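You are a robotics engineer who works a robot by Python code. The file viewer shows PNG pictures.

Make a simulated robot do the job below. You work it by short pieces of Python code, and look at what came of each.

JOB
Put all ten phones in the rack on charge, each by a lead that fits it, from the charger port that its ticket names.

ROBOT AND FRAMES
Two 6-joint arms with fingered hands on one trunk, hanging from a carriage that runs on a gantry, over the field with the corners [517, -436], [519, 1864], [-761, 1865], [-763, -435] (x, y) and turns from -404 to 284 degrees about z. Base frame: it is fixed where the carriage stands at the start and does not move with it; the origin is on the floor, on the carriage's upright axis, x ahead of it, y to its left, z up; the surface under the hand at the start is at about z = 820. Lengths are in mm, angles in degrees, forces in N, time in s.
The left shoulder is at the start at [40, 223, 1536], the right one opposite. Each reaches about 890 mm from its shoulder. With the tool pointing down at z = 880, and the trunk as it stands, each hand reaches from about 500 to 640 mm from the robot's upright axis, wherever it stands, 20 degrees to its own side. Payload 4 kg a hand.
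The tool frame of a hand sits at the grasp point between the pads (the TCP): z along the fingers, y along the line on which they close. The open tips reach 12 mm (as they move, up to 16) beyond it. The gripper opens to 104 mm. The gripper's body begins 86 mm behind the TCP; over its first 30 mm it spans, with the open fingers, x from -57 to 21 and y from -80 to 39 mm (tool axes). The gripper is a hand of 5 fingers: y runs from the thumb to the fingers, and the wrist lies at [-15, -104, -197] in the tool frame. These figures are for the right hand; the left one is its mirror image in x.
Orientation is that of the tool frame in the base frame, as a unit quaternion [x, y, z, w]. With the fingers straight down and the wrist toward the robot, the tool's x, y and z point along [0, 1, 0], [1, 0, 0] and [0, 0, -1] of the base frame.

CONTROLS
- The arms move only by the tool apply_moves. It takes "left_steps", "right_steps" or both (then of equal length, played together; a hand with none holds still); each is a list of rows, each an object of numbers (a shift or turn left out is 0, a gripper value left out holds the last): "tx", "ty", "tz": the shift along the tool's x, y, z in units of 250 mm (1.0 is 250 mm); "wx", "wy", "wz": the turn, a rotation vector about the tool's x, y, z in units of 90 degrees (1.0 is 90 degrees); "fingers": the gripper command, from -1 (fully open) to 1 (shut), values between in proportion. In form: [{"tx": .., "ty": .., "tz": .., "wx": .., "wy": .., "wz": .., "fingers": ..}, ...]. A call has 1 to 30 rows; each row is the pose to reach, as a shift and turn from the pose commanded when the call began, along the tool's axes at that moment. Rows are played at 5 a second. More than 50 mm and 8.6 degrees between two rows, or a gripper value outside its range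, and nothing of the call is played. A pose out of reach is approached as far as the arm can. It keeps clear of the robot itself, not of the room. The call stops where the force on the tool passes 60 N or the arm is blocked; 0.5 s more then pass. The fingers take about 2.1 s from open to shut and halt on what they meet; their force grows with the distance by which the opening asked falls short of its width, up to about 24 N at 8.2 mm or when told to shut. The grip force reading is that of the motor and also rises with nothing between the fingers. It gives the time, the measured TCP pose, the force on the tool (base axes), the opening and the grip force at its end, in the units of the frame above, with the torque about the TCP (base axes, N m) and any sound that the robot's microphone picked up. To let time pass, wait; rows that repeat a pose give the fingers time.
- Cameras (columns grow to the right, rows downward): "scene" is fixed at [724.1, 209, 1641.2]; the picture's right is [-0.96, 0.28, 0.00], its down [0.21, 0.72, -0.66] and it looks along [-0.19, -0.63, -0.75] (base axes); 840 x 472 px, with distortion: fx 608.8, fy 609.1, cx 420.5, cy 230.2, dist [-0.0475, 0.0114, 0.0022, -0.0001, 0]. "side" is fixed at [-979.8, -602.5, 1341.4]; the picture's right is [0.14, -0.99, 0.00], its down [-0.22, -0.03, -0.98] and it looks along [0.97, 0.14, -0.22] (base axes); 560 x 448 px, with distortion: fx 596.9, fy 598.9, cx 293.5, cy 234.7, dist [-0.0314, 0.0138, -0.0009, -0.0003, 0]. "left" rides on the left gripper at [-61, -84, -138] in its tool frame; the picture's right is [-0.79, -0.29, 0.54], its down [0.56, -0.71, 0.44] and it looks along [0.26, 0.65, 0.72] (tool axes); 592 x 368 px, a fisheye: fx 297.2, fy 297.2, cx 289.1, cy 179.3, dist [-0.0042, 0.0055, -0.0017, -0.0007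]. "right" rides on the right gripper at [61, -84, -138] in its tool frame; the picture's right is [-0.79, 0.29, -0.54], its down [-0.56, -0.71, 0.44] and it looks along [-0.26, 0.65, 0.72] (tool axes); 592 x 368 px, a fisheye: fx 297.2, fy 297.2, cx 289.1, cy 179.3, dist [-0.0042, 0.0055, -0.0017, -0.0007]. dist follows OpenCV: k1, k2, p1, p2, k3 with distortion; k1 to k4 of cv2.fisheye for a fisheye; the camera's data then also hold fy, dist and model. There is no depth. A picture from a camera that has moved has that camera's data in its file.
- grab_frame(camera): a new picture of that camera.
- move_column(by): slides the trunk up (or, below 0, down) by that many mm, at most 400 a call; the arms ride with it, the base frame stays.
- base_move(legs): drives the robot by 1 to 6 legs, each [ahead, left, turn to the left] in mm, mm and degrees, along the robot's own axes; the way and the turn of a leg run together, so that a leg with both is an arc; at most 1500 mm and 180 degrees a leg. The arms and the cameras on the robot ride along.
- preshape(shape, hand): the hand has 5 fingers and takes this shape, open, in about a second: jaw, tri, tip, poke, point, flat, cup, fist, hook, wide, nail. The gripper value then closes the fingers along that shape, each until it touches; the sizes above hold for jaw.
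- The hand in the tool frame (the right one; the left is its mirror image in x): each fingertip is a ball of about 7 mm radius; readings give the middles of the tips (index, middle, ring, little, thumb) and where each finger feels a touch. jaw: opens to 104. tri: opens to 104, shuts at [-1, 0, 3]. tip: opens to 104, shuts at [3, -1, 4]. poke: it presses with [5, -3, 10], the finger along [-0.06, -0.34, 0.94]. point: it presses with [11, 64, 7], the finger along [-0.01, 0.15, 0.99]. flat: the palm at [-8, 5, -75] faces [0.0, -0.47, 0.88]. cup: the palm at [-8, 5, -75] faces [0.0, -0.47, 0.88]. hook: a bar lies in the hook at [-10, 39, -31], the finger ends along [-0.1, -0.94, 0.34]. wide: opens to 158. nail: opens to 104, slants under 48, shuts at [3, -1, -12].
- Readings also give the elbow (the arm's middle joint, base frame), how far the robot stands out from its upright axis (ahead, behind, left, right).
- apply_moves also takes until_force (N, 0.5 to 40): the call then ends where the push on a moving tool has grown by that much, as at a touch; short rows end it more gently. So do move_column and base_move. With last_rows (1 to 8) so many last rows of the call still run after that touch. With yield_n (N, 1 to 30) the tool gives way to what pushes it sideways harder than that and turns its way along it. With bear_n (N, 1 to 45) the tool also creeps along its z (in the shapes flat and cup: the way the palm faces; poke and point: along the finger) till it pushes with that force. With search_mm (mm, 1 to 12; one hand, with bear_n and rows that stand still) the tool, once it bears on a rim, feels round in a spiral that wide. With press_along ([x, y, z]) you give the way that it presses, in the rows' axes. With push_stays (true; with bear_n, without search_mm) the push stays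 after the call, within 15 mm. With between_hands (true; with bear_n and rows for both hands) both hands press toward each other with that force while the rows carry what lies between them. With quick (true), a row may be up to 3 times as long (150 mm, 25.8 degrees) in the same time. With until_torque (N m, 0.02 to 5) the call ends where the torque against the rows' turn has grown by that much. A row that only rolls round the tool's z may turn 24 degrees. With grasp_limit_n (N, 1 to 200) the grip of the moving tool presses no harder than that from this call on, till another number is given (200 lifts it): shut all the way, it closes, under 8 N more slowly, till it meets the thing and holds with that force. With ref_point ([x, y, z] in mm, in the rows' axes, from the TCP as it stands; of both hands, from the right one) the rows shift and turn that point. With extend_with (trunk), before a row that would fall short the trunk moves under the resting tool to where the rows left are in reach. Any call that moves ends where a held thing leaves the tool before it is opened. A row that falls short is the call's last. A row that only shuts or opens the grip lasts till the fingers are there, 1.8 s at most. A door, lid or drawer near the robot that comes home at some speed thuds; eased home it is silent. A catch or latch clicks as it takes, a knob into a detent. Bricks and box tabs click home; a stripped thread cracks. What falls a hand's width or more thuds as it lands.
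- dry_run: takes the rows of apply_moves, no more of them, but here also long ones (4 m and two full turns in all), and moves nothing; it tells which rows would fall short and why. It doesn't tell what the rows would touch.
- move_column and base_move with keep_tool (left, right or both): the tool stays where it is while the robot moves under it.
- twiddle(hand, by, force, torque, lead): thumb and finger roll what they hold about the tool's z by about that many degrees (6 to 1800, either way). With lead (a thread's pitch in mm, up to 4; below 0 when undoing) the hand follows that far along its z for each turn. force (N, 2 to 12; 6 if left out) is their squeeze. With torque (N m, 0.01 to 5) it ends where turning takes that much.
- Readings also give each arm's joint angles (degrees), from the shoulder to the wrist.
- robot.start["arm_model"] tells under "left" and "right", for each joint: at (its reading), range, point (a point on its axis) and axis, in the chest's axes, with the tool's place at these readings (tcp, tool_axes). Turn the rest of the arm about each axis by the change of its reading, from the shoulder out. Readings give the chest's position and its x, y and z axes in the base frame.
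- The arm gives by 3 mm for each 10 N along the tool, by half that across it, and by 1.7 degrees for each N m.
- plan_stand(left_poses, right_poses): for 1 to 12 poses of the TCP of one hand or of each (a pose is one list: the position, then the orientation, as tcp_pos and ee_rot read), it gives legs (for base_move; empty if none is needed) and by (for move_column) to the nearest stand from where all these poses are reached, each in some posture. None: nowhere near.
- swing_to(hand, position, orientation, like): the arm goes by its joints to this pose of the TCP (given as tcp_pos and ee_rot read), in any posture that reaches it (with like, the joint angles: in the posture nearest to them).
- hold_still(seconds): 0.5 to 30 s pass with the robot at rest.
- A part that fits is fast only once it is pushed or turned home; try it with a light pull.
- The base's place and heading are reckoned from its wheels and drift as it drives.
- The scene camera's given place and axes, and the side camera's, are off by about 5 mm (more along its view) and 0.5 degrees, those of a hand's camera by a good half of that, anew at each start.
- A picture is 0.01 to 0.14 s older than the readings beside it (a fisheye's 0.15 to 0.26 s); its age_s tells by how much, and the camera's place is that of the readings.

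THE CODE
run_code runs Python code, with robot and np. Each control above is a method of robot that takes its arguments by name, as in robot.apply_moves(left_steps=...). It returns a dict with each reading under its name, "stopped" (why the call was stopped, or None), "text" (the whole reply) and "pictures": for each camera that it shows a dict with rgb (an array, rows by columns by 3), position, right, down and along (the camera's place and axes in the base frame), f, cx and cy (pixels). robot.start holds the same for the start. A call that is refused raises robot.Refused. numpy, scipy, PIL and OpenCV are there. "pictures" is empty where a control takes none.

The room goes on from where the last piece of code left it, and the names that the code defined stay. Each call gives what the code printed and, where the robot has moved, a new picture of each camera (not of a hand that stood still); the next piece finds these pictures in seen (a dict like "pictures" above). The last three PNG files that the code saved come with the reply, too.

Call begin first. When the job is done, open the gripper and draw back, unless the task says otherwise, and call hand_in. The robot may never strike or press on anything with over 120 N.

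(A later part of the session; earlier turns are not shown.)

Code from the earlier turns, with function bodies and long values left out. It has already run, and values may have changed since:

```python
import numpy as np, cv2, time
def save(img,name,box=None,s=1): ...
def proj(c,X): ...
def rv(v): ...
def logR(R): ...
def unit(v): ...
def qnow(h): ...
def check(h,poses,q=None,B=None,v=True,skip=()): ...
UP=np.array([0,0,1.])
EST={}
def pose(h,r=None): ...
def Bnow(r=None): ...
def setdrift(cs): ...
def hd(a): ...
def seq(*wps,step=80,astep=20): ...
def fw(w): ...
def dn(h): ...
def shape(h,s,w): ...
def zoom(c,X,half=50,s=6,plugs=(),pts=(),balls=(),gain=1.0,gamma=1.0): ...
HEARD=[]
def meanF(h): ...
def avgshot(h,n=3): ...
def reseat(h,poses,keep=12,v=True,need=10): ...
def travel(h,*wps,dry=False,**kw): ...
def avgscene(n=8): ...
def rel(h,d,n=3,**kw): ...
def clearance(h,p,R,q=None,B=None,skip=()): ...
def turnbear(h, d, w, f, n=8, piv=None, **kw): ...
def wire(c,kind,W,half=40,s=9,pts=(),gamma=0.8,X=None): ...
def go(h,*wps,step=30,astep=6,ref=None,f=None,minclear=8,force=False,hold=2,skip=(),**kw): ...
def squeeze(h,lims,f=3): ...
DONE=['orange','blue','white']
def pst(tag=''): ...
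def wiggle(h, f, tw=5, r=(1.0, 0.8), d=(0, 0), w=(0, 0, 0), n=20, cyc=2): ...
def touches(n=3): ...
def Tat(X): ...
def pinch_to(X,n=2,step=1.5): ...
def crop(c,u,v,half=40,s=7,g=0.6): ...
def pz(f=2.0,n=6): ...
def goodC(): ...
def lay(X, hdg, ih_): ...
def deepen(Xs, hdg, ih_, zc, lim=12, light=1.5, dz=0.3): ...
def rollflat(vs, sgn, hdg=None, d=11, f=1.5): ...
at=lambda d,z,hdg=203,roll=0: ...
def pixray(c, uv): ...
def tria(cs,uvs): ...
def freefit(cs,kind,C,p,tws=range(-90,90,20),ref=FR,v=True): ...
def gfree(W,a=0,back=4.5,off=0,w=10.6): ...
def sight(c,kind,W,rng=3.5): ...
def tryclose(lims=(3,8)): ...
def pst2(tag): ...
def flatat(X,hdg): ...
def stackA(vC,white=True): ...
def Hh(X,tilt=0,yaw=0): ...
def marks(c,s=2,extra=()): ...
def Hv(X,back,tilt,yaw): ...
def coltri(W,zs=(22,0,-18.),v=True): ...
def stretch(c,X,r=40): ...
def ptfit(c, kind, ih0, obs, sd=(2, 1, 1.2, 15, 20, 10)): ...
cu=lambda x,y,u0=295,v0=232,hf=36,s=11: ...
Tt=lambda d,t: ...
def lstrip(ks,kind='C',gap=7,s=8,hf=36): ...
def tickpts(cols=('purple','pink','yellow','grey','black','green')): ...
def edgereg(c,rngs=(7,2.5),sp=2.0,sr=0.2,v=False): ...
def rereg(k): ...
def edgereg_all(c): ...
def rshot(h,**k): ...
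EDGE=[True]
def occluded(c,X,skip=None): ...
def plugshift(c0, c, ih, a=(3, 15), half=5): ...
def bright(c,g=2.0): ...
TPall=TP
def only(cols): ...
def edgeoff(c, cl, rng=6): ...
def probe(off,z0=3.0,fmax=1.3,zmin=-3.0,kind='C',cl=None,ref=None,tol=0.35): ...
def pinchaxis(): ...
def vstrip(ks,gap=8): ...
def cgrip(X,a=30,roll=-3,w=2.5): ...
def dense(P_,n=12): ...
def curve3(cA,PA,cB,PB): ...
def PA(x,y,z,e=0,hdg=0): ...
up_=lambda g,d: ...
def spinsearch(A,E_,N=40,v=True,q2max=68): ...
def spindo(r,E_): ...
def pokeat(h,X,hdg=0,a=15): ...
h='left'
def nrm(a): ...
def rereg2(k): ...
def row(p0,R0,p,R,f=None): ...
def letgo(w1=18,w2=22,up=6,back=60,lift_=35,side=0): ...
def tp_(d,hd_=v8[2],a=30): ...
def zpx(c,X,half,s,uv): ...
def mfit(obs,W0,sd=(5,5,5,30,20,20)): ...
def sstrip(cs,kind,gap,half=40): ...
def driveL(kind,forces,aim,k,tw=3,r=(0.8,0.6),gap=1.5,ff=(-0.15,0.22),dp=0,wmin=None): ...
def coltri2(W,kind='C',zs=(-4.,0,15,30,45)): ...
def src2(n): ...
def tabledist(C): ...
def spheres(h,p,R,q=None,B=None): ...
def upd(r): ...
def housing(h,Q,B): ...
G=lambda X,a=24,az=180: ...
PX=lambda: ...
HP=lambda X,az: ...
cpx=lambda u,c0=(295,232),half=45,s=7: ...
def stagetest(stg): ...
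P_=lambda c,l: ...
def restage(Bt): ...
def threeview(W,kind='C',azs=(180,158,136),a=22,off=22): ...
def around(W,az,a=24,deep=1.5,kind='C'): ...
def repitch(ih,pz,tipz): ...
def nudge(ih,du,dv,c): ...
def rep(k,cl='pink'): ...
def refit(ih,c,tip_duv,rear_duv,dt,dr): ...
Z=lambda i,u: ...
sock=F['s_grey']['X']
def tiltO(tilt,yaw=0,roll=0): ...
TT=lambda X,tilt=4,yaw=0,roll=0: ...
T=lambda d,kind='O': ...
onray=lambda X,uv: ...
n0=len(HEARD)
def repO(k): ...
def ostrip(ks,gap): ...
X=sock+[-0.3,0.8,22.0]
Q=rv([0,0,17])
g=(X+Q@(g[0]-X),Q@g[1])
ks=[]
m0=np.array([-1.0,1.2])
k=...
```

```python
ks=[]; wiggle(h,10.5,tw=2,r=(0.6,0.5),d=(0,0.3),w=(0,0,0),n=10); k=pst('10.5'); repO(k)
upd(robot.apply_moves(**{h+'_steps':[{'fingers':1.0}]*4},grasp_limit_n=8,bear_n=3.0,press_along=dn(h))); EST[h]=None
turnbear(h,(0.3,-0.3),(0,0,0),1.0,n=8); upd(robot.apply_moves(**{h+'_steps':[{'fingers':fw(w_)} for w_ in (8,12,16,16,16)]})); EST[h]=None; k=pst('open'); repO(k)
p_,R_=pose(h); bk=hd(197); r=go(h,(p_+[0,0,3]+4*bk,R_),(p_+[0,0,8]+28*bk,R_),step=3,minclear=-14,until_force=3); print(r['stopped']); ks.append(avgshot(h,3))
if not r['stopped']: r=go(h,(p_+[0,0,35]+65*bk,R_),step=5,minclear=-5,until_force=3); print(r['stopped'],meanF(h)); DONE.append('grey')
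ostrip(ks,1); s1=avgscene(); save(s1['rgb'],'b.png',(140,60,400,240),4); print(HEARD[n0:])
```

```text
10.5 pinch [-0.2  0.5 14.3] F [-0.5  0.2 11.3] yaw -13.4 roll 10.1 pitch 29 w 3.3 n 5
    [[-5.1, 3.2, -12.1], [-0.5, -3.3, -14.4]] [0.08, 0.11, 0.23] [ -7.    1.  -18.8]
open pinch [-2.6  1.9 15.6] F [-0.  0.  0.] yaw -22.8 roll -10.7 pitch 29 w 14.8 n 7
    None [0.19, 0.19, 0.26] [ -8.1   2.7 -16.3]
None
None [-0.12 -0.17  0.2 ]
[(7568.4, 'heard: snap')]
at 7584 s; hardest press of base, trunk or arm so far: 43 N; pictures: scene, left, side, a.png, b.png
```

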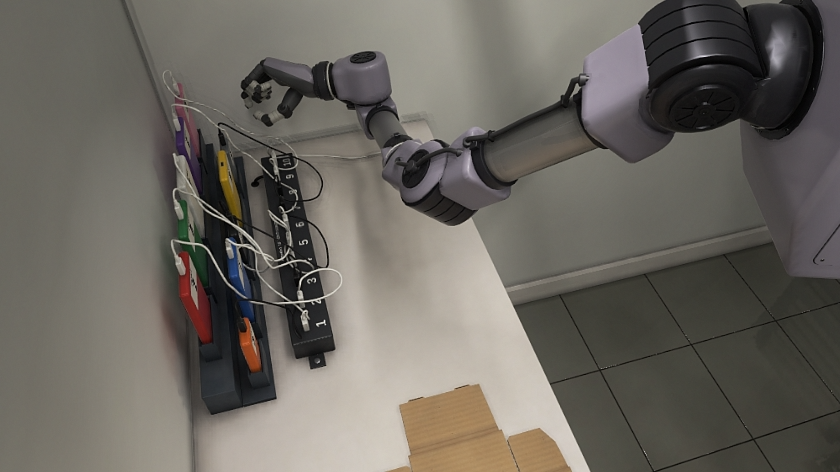

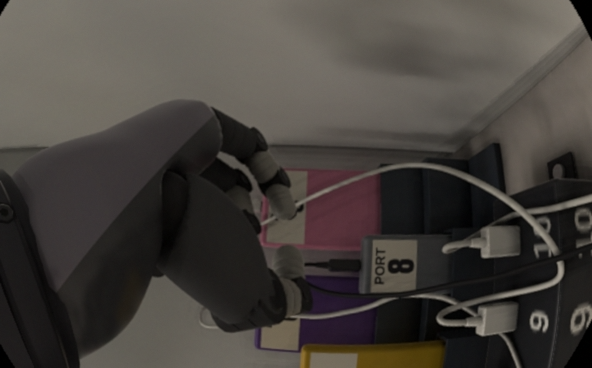

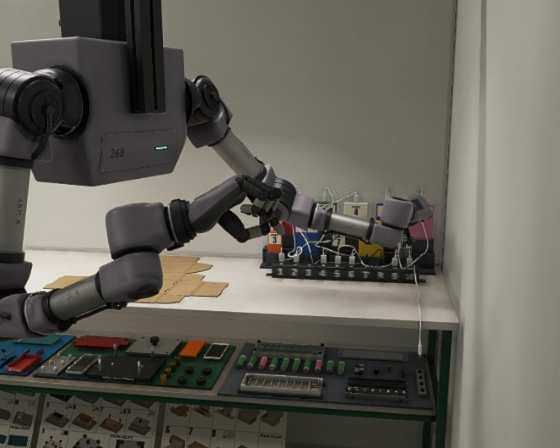

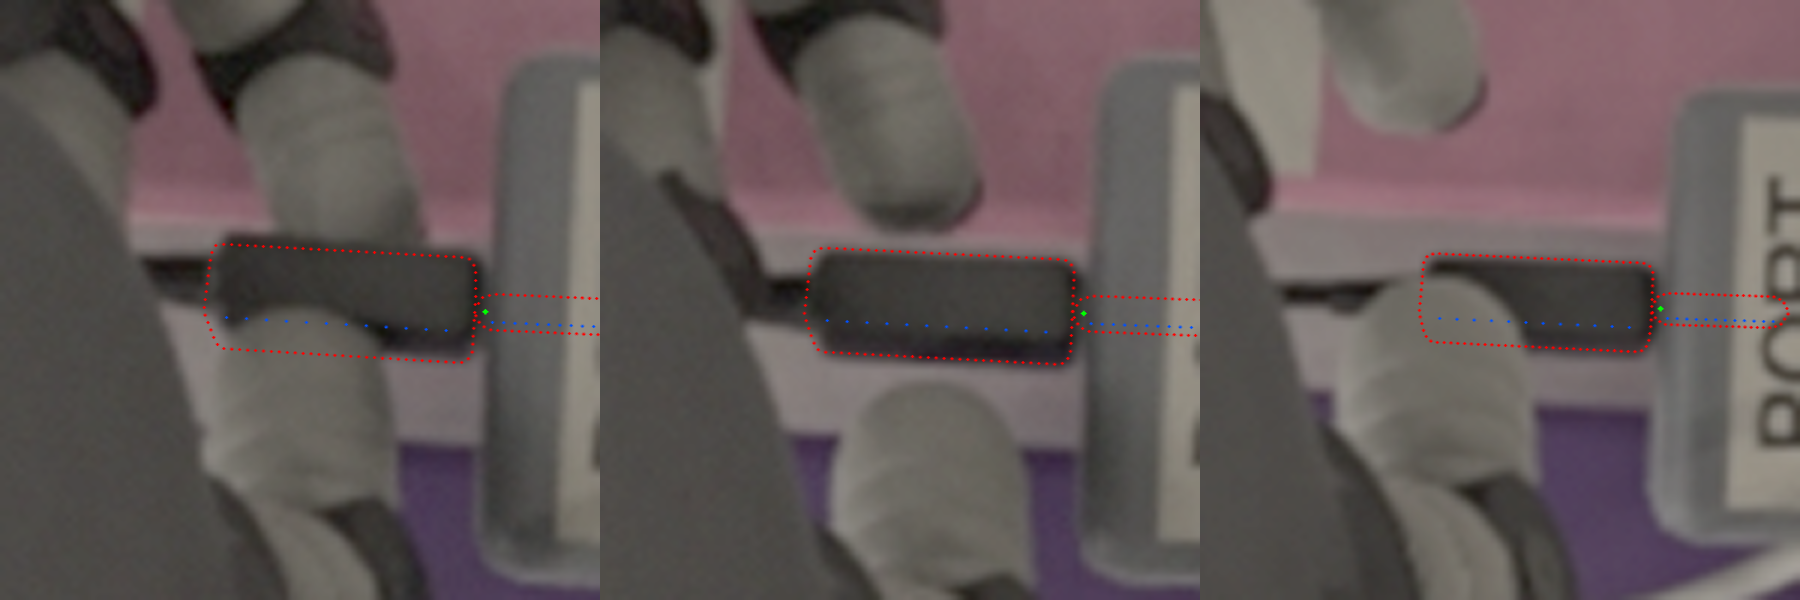

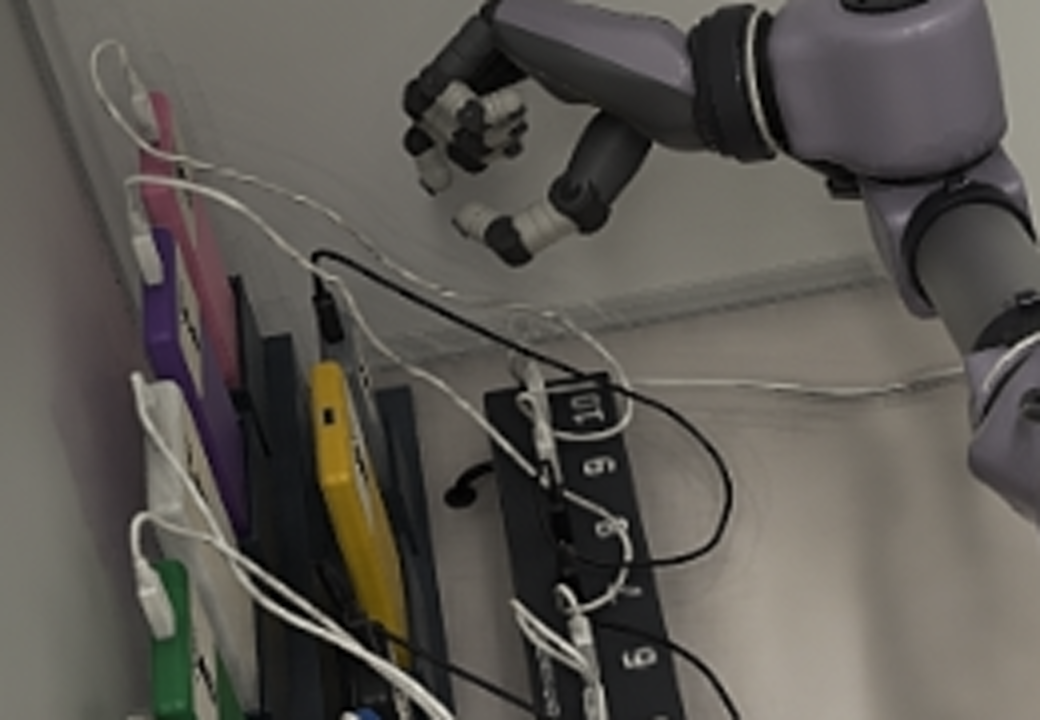

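```python
EDGE[0]=False; TP=TPall; p_,R_=pose(h); go(h,(p_+[-70,0,45],R_),step=10,minclear=0); shape(h,'nail',24); EST[h]=None; X0=np.array([393,-707,755.])
travel(h,Hh((480,-640,1020),15),Hh((300,-660,900),15),minclear=10)
ps=seq(Hh((300,-660,900),15),Hv(X0,90,10,0),gfree((X0,-UP,hd(160)),24,off=30),gfree((X0,-UP,hd(195)),24,off=30),gfree((X0,-UP,hd(180)),24)); print([clearance(h,*g)[:3] for g in ps][::2])
reseat(h,ps,keep=20,need=12); EST[h]=None
c1=rshot(h,wide=True); print(c1['n'],Bnow(),np.round(qnow(h)))
if c1['n']>=5: setdrift([c1])
cs=[]
for g in (Hv(X0+[0,0,20],85,10,0),gfree((X0,-UP,hd(192)),22,off=34),gfree((X0,-UP,hd(160)),22,off=34)):
    go(h,g,step=12,astep=5,minclear=5); upd(robot.hold_still(seconds=0.8)); cs.append(avgshot(h,4))
print([(k['n'],np.round(proj(k,X0))) for k in cs])
save(np.hstack([zoom(k,X0,60,5,pts=[X0],gamma=0.6) for k in cs]),'a.png')
```

```text
  stand [   0.  -70. 1390. -110.] poses 8 score 29 [ 11   6  48 -92 -73  55]
[(82.1, 'wally', 6), (35.1, 'wally', 6), (37.9, 'table', 10), (23.7, 'wally', 5)]
reseat 31 [ -50. -170. 1340. -120.] way 27 [-20  17  87 -73 -84  47] [-10  23  50 -69 -63  72]
9 [ -52.   -171.66 1342.1  -119.91] [-20.  17.   0.  87. -73. -84.  47.]
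drift yaw -0.16 at work [-1.08  1.91  0.  ]
[(0, array([372., 263.])), (0, array([322., 247.])), (0, array([321., 245.]))]
at 7618 s; hardest press of base, trunk or arm so far: 43 N; pictures: scene, right, left, side, a.png
```

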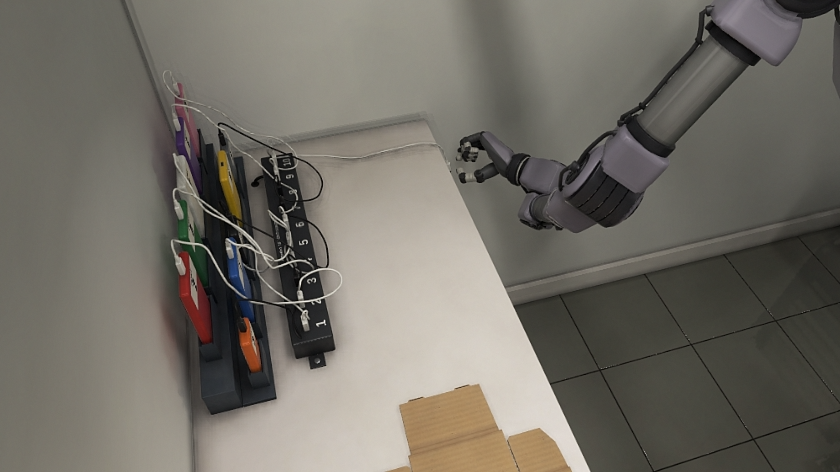

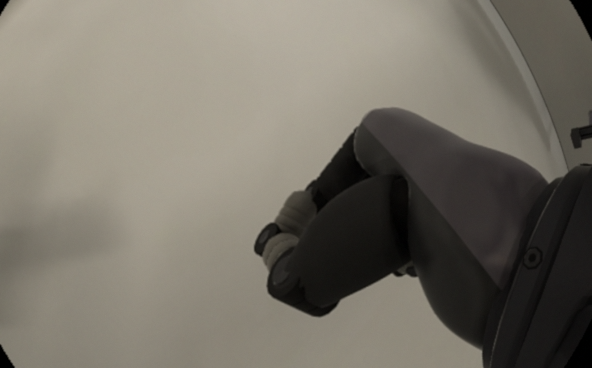

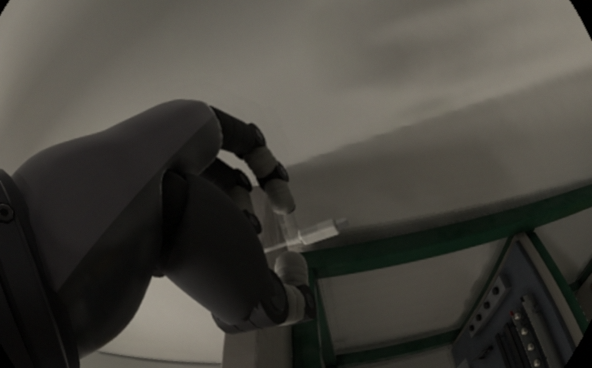

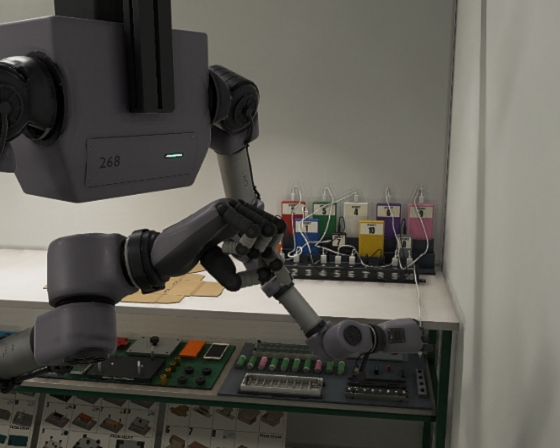

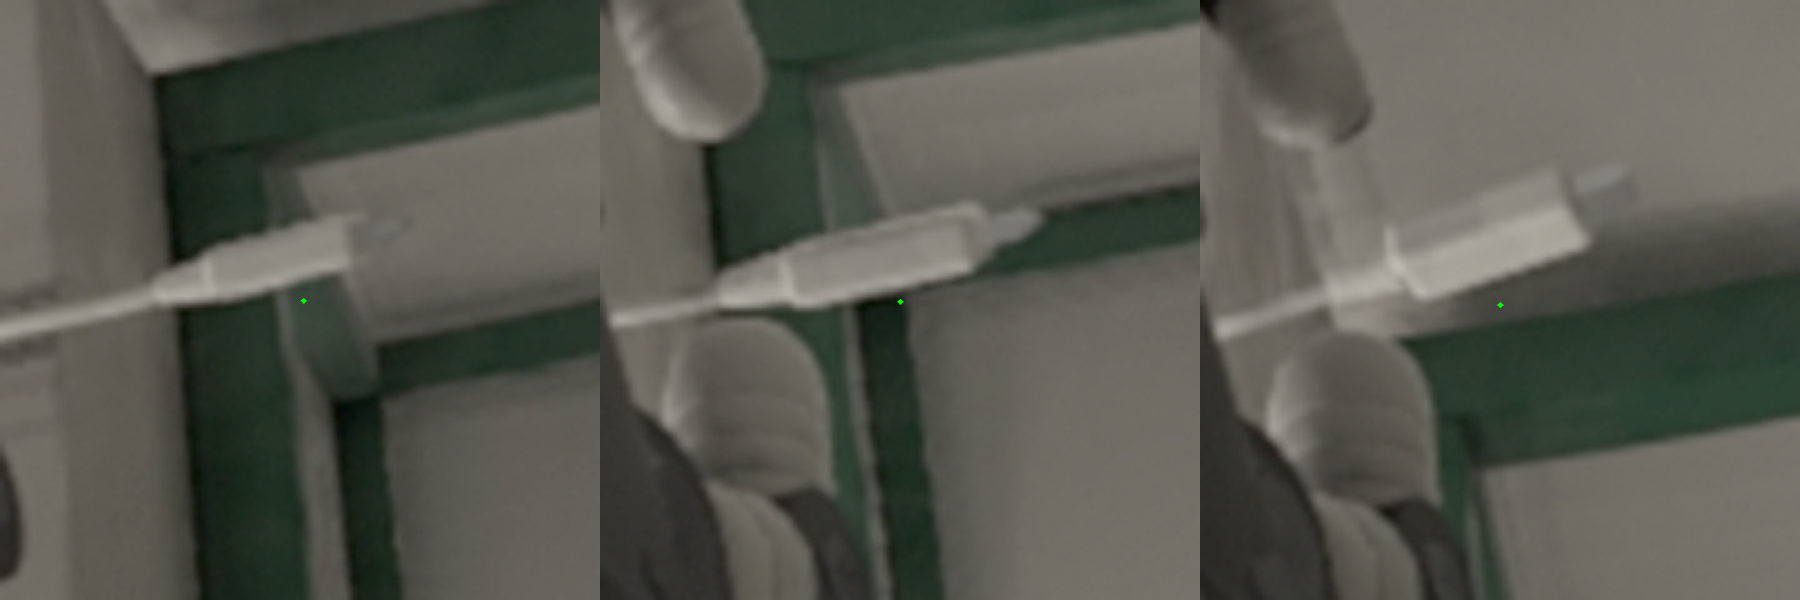

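```python
Z=lambda i,u:zpx(cs[i],X0,60,5,u)
Xr,e1=tria(cs,[Z(0,(210,275)),Z(1,(190,275)),Z(2,(205,265))]); Xf,e2=tria(cs,[Z(0,(355,243)),Z(1,(378,235)),Z(2,(375,207))]); Xt,e3=tria(cs,[Z(0,(408,228)),Z(1,(443,220)),Z(2,(432,183))]); print(Xr,e1,Xf,e2,Xt,e3)
p_=unit(Xt-Xr); W1=freefit(cs[1:],'C',(Xr+Xf)/2,p_,tws=(-15,0,15),ref=hd(88)); print(W1,np.degrees(np.arctan2(W1[2][1],W1[2][0])))
save(np.hstack([wire(k,'C',W1,38,8,gamma=0.65) for k in cs]),'a.png')
for az in (215,230,240):
    for X,pp in (((385,-610,772),unit([-0.35,0.2,-0.9])),((388,-610,760),-UP)):
        g=gfree((np.array(X,float),pp,hd(az)),22); o=check(h,seq(pose(h),gfree((np.array(X,float)-[40,0,0],pp,hd(190)),22),g,step=20,astep=8),v=False); C_,r_=spheres(h,*g,o['q'],Bnow()); d_=tabledist(C_)-r_; print(az,X,o['bad'],o['margin'],np.round(o['q']),round(d_.min()),d_.argmin(),clearance(h,*g)[:3])
```

```text
[ 387.99 -711.66  766.99] [[1.1, 0.2], [0.7, -0.4], [-2.1, -0.0]] [ 382.7  -711.56  744.69] [[1.0, -0.5], [-0.4, 0.5], [-0.9, 0.0]] [ 380.45 -711.64  737.14] [[0.5, -0.4], [-0.5, 0.5], [-0.1, -0.0]]
[(0.311, [-0.1, -0.1, 0.3, -1.8, 2.4, -1.2]), (0.311, [-0.2, -0.2, 0.3, -1.8, 2.6, -1.1]), (0.284, [0.1, -0.1, 0.1, 17.0, 2.3, -1.4])]
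(array([ 385.51, -711.34,  755.93]), array([-0.22, -0.04, -0.97]), array([-0.01,  1.  , -0.04])) 90.39332625581056
215 (385, -610, 772) None 21 [-10.  26.   0.  68. -23. -94.  48.] 0 18 (3.1, 'table', 18)
215 (388, -610, 760) None 23 [ -4.  19.   0.  47. -49. -92.  70.] 10 17 (7.8, 'table', 7)
230 (385, -610, 772) None 15 [   1.   25.    0.   53.  -20. -100.   50.] -6 12 (-3.2, 'table', 17)
230 (388, -610, 760) None 18 [  8.  20.   0.  33. -41. -97.  73.] 1 17 (-0.7, 'table', 6)
240 (385, -610, 772) None 14 [  10.   25.    0.   38.  -19. -101.   52.] -11 12 (-9.8, 'table', 6)
240 (388, -610, 760) None 7 [ 22.  21.   0.   9. -37. -94.  80.] -4 17 (-8.6, 'table', 6)
at 7618 s; hardest press of base, trunk or arm so far: 43 N; pictures: a.png
```

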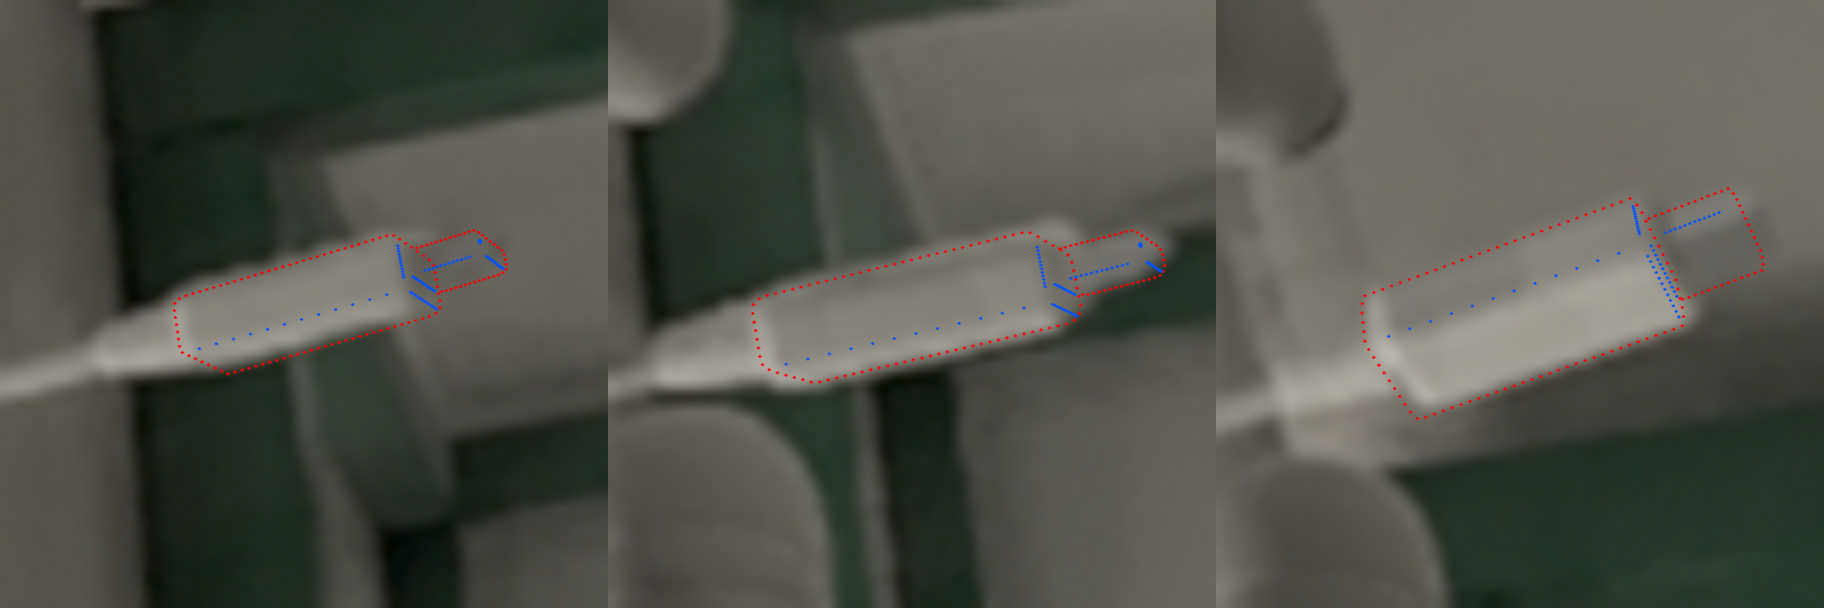

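```python
c2,c3,W3,u_,ug=around(W1,180,a=8,deep=0.0); c4,t=tryclose(lims=(2.5,4))
save(np.hstack([wire(c3,'C',W3,42,7,gamma=0.65),crop(c4,295,232,42,7,0.6)]),'a.png'); s1=avgscene(); save(s1['rgb'],'b.png',(240,110,500,240),6)
```

```text
slab 26 18
[ -7.99  -2.09 -11.92] [ 385.4  -711.58  756.05] [-1.98  1.72 16.11]
now [ -5.5   -1.99 -12.15] [289.12 233.13] [0.53 0.91] [291.61 232.22] None []
[ -4.    0.  -11.3] [ -2.2  -7.  -12.8] 0.3 [[-5.8, 5.0, -10.2], [-0.2, -11.9, -14.0]]
at 7633 s; hardest press of base, trunk or arm so far: 43 N; pictures: scene, left, side, a.png, b.png
```

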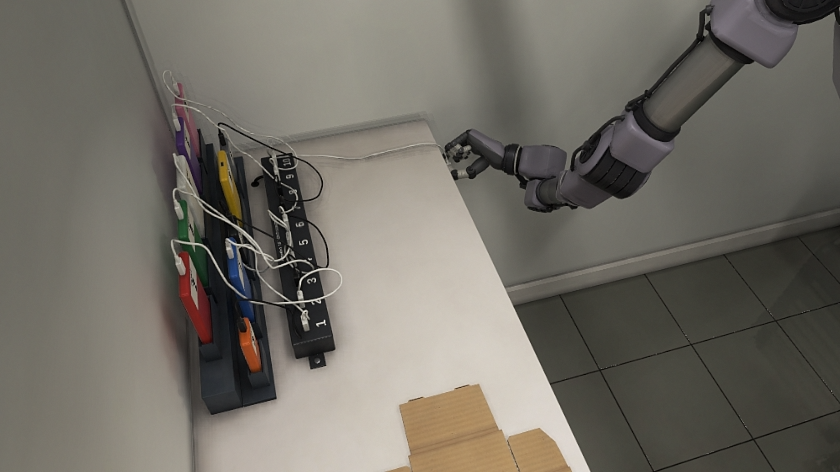

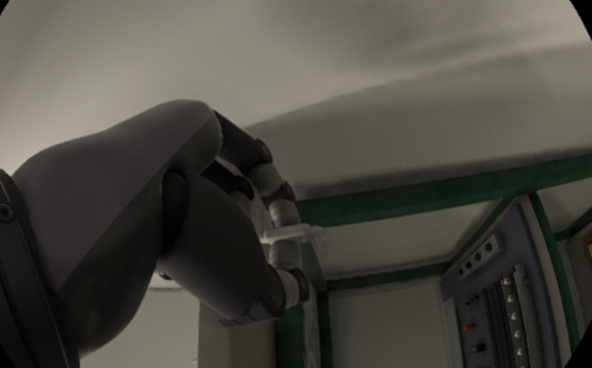

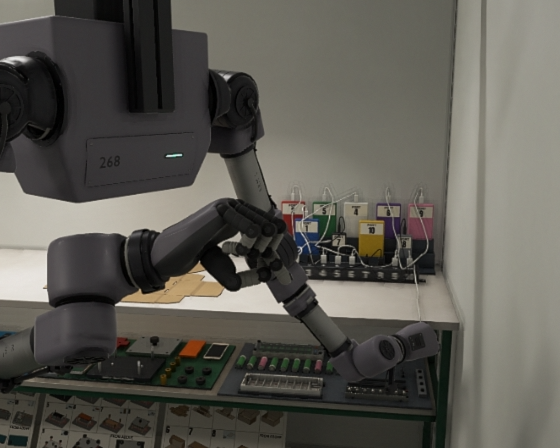

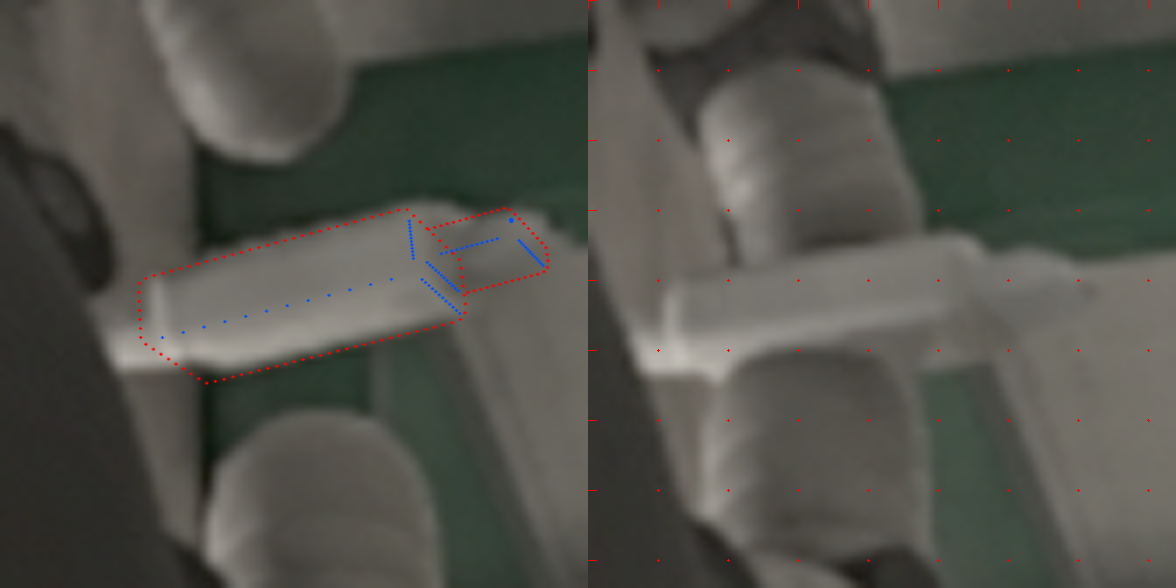

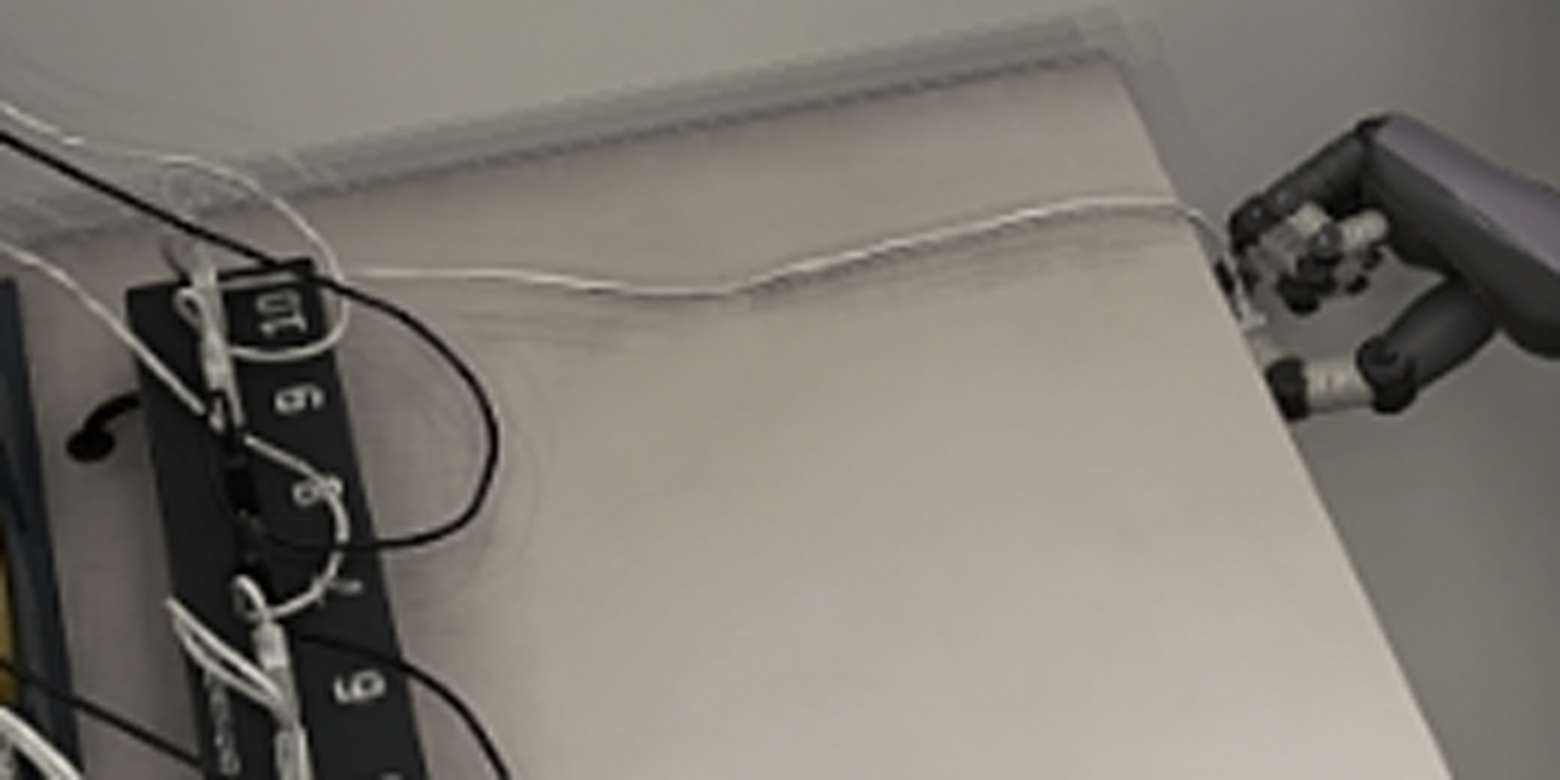

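```python
p_,R_=pose(h); upd(robot.hold_still(seconds=0.7)); F0=meanF(h); Xp=W3[0].copy()
def yawat(g,X,a): Q=rv([0,0,a]); return X+Q@(g[0]-X),Q@g[1]
for dy,dz,a in ((40,6,-5),(80,12,-12),(120,18,-20)):
    g=yawat((p_+[0,dy,dz],R_),Xp+[0,dy,dz],a); r=go(h,g,step=6,astep=3,minclear=0,until_force=1.5); upd(robot.hold_still(seconds=0.7)); print(dy,r['stopped'],np.round(meanF(h)-F0,2),*touches(1))
    if r['stopped']: break
s1=avgscene(); c4=avgshot(h,3); save(s1['rgb'],'b.png',(240,110,500,240),6); save(crop(c4,295,232,42,7,0.6),'a.png')
```

```text
40 None [-0.01 -0.04  0.1 ] [ -4.2   0.1 -11.9] [ -1.4  -7.2 -13.1] 0.3 [[-5.8, 5.0, -10.2], [-0.2, -11.9, -14.0]]
80 None [-0.16  0.17 -0.12] [ -4.2   0.3 -10.8] [ -1.7  -6.4 -12.9] 0.3 [[-5.8, 5.0, -10.2], [-0.2, -11.9, -14.0]]
120 None [ 0.4  -0.02  0.4 ] [ -4.3   0.  -11.3] [ -1.4  -6.8 -13.3] 0.2 [[-5.8, 5.0, -10.2], [-0.2, -11.9, -14.0]]
at 7644 s; hardest press of base, trunk or arm so far: 43 N; pictures: scene, left, side, b.png, a.png
```

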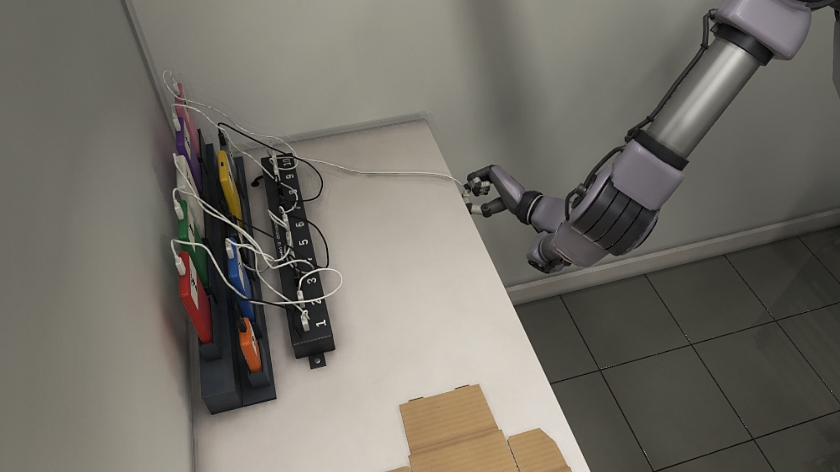

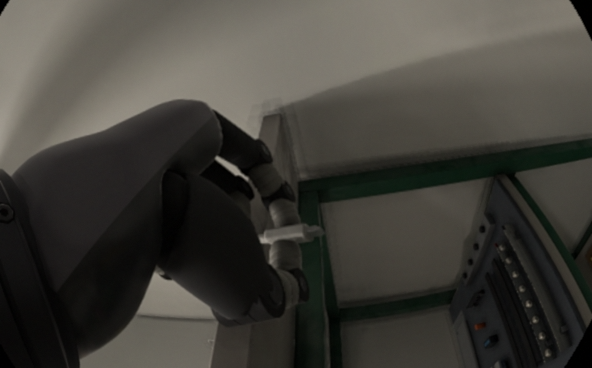

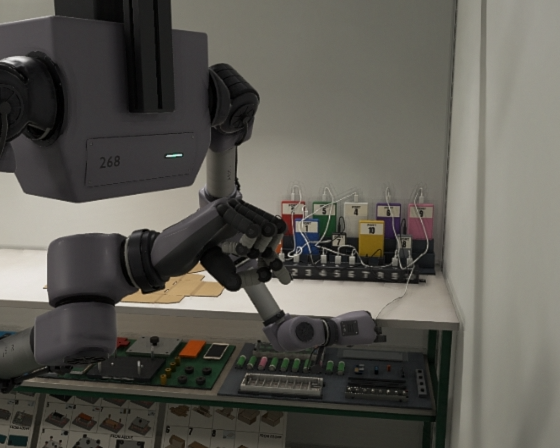

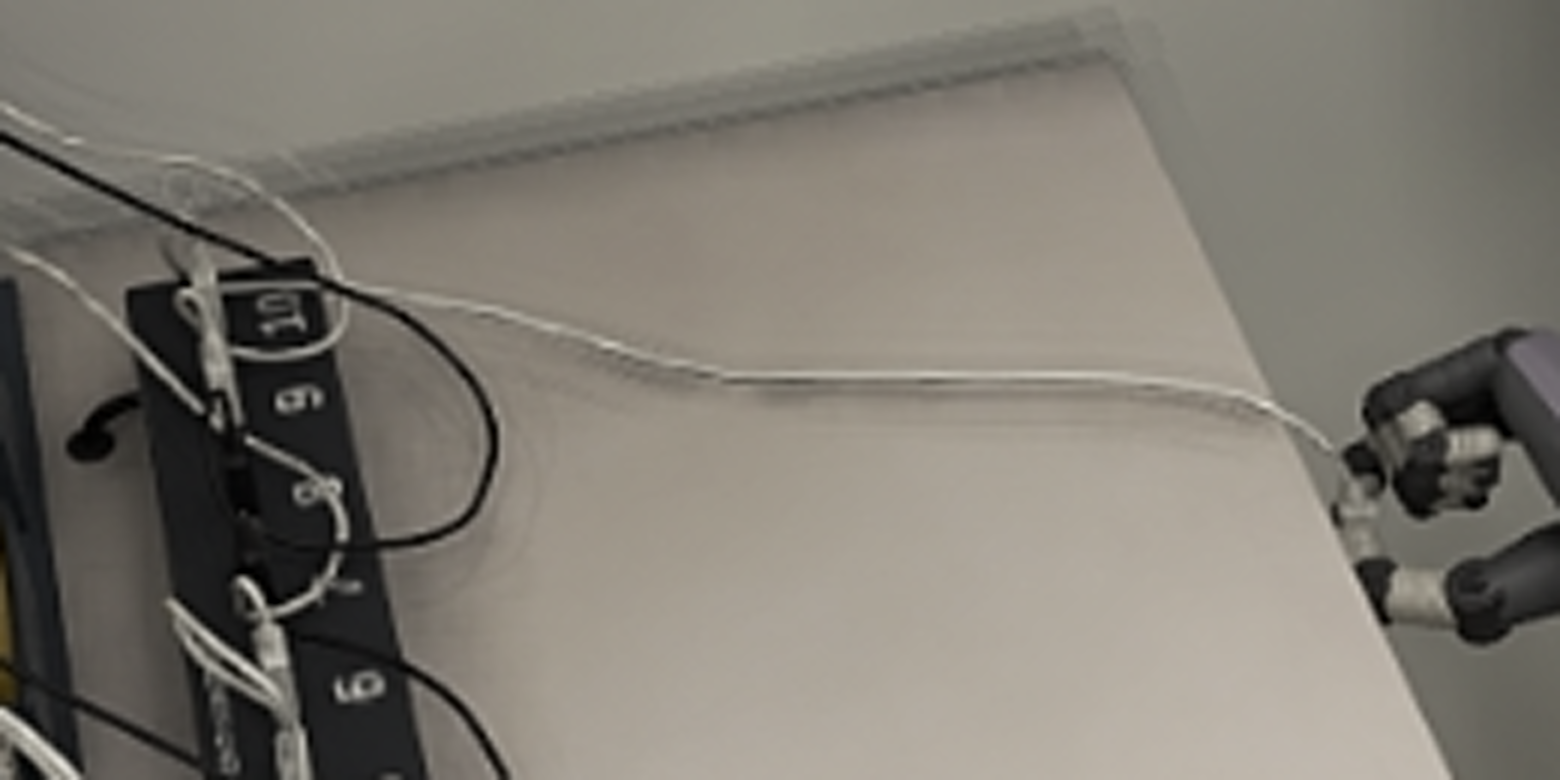

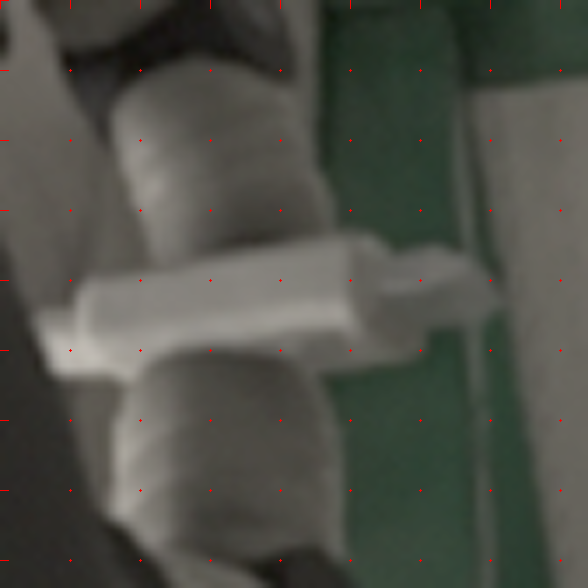

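```python
p2,R2=pose(h); go(h,(p2+[-2,-8,-3],R2),step=4,minclear=0); upd(robot.apply_moves(left_steps=[{'fingers':fw(w_)} for w_ in (6,10,14,18,24,28,28)])); EST[h]=None; upd(robot.hold_still(seconds=2)); c5=avgshot(h,4); print(*touches(1))
p2,R2=pose(h); go(h,(p2-30*R2[:,2],R2),step=5,minclear=0); upd(robot.hold_still(seconds=1.5)); cs=[avgshot(h,4)]; X1=Xp+[-3,106,14]
go(h,gfree((X1,-UP,hd(200)),25,off=36),step=8,astep=4,minclear=0); upd(robot.hold_still(seconds=1.0)); cs.append(avgshot(h,4)); s1=avgscene()
save(np.hstack([zoom(k,X1,60,5,pts=[X1],gamma=0.6) for k in [c5]+cs]),'a.png'); save(s1['rgb'],'b.png',(340,130,500,230),6)
```

```text
None None 28.4 [[-7.8, 20.3, -12.0], [-0.2, -22.3, -12.4]]
at 7660 s; hardest press of base, trunk or arm so far: 43 N; pictures: scene, left, side, a.png, b.png
```

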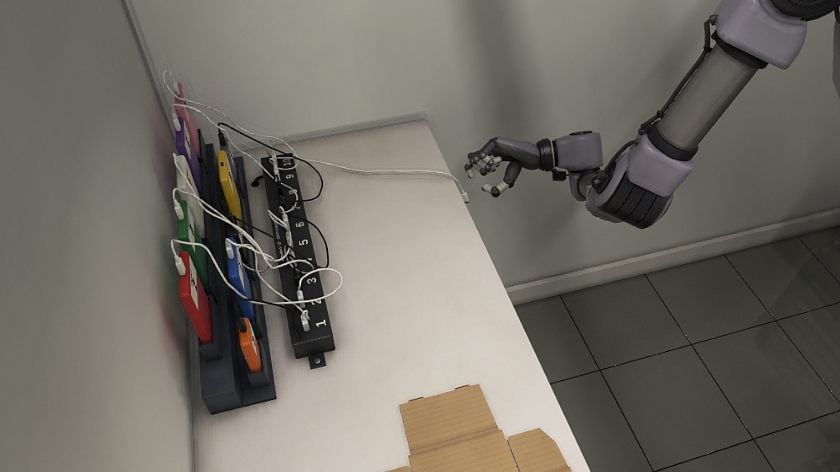

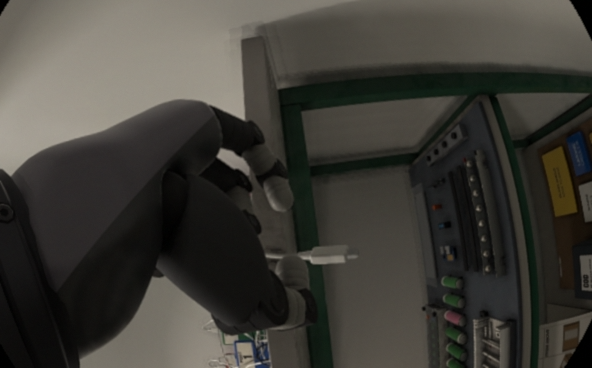

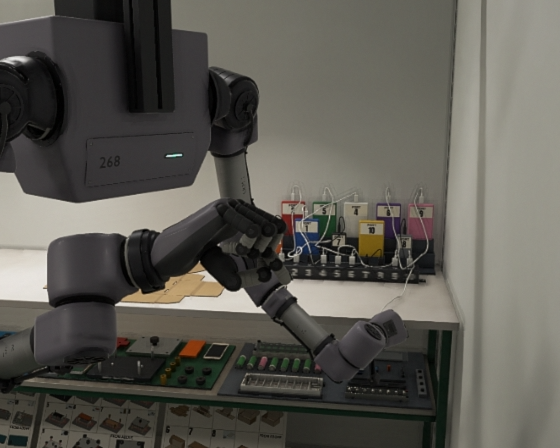

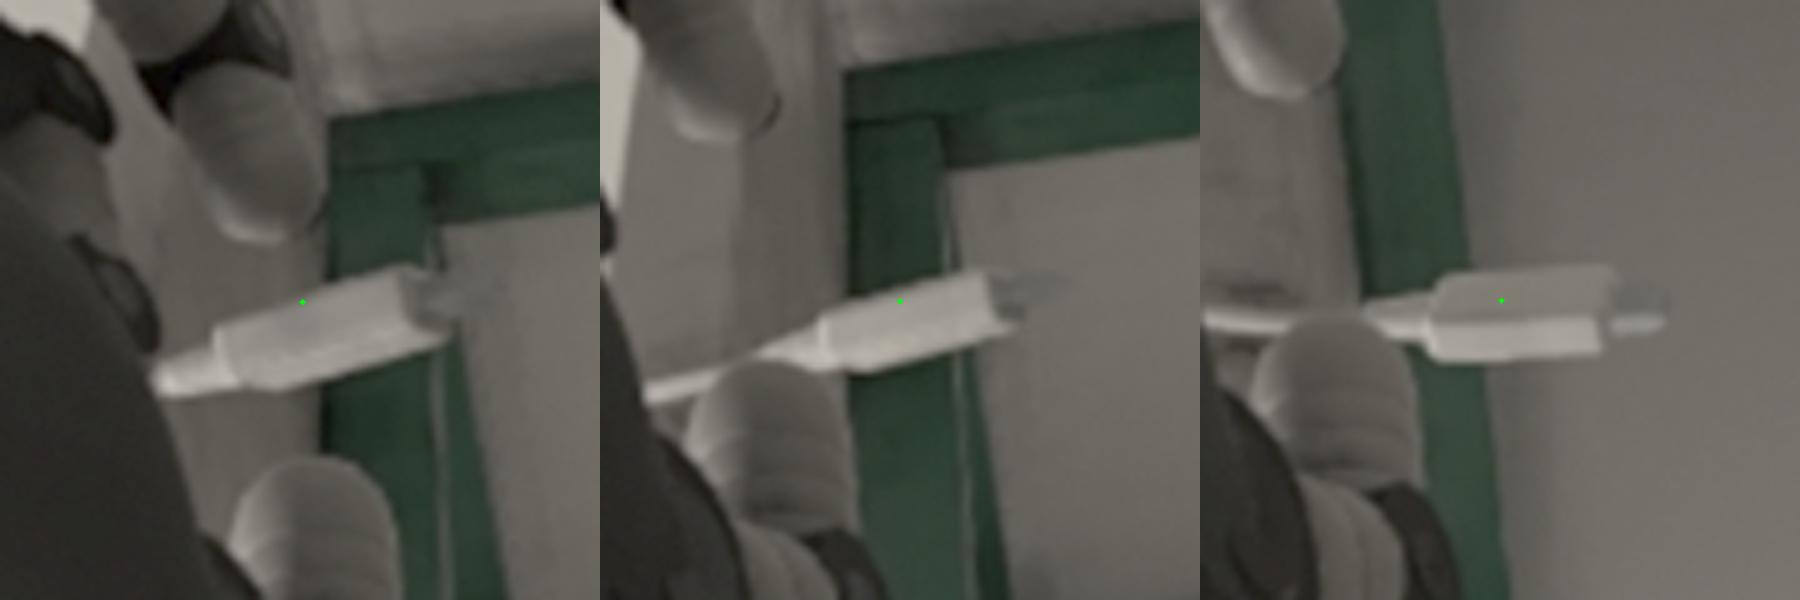

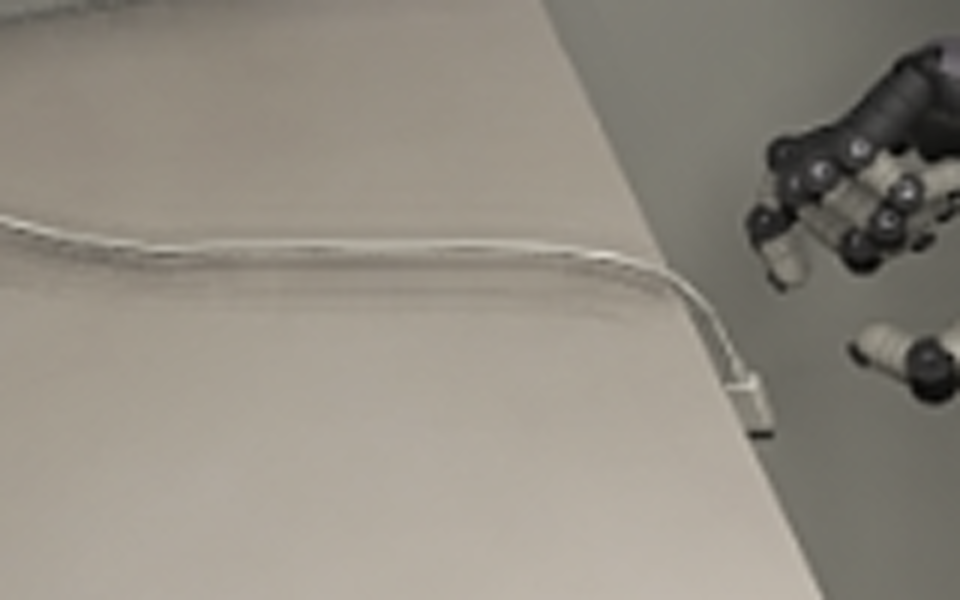

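```python
Z=lambda i,u:zpx(cs[i],X1,60,5,u)
Xr,e1=tria(cs,[Z(0,(226,346)),Z(1,(233,320))]); Xf,e2=tria(cs,[Z(0,(402,298)),Z(1,(408,308))]); print(Xr,e1,Xf,e2)
W1=freefit(cs,'C',(Xr+Xf)/2,unit(Xf-Xr),tws=(-12,0,12),ref=hd(236)); print(W1,np.degrees(np.arctan2(W1[2][1],W1[2][0]))%360)
save(np.hstack([wire(k,'C',W1,38,8,gamma=0.65) for k in cs]),'a.png')
for az in (222,228,235):
    for a in (-15,-5,5,15):
        g=gfree((W1[0],W1[1],hd(az)),a,off=-1); o=check(h,seq(pose(h),g,step=20,astep=8),v=False); C_,r_=spheres(h,*g,o['q'],Bnow()); d_=tabledist(C_)-r_; j=d_.argmin(); print(az,a,o['bad'],o['margin'],np.round(o['q']),round(d_.min()),j,np.round(C_[j]),clearance(h,*g)[:3])
```

```text
[ 387.39 -604.02  779.41] [[0.9, -0.2], [-0.9, 0.3]] [ 380.9  -602.73  757.42] [[0.4, -0.1], [-0.4, 0.1]]
[(0.289, [-0.3, 0.5, -0.4, -0.1, 0.1, -0.9]), (0.288, [-0.5, 0.5, -0.4, -0.8, 1.4, 0.2]), (0.287, [-0.7, 0.0, 0.2, 25.0, 2.6, 0.8])]
(array([ 384.81, -603.31,  768.54]), array([-0.29,  0.07, -0.95]), array([-0.53, -0.84,  0.11])) 237.81024598307206
222 -15 (5, 28) 0 [ 21.  16.   0.   2. -60. -89.  63.] 15 17 [ 390. -645.  785.] (7.3, 'table', 7)
222 -5 None 20 [  6.  18.   0.  30. -50. -95.  54.] 10 17 [ 393. -643.  789.] (6.5, 'table', 7)
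222 5 None 19 [  1.  20.   0.  45. -42. -96.  53.] 6 17 [ 397. -641.  792.] (5.5, 'table', 7)
222 15 None 18 [ -4.  22.   0.  56. -32. -97.  56.] 1 17 [ 401. -638.  794.] (4.3, 'table', 17)
228 -15 (6, 101) 0 [ 27.  17.   0.   2. -58. -88.  65.] 12 17 [ 394. -645.  783.] (4.4, 'table', 7)
228 -5 None 15 [ 14.  18.   0.  17. -48. -94.  56.] 7 17 [ 397. -643.  787.] (3.6, 'table', 7)
228 5 None 17 [  6.  20.   0.  37. -39. -98.  54.] 3 17 [ 401. -640.  791.] (2.3, 'table', 6)
228 15 None 16 [ -0.  23.   0.  51. -30. -99.  56.] -2 17 [ 404. -637.  793.] (-0.2, 'table', 6)
235 -15 (5, 35) 0 [ 32.  18.   0.   2. -54. -89.  63.] 9 17 [ 398. -644.  782.] (0.4, 'table', 6)
235 -5 (6, 8) 3 [ 22.  19.   0.   5. -45. -92.  58.] 4 17 [ 401. -642.  786.] (-1.2, 'table', 6)
235 5 None 16 [ 14.  21.   0.  24. -36. -97.  56.] 0 17 [ 405. -639.  790.] (-3.2, 'table', 6)
235 15 None 14 [   6.   23.    0.   42.  -27. -101.   57.] -5 17 [ 408. -636.  792.] (-5.6, 'table', 6)
at 7660 s; hardest press of base, trunk or arm so far: 43 N; pictures: a.png
```

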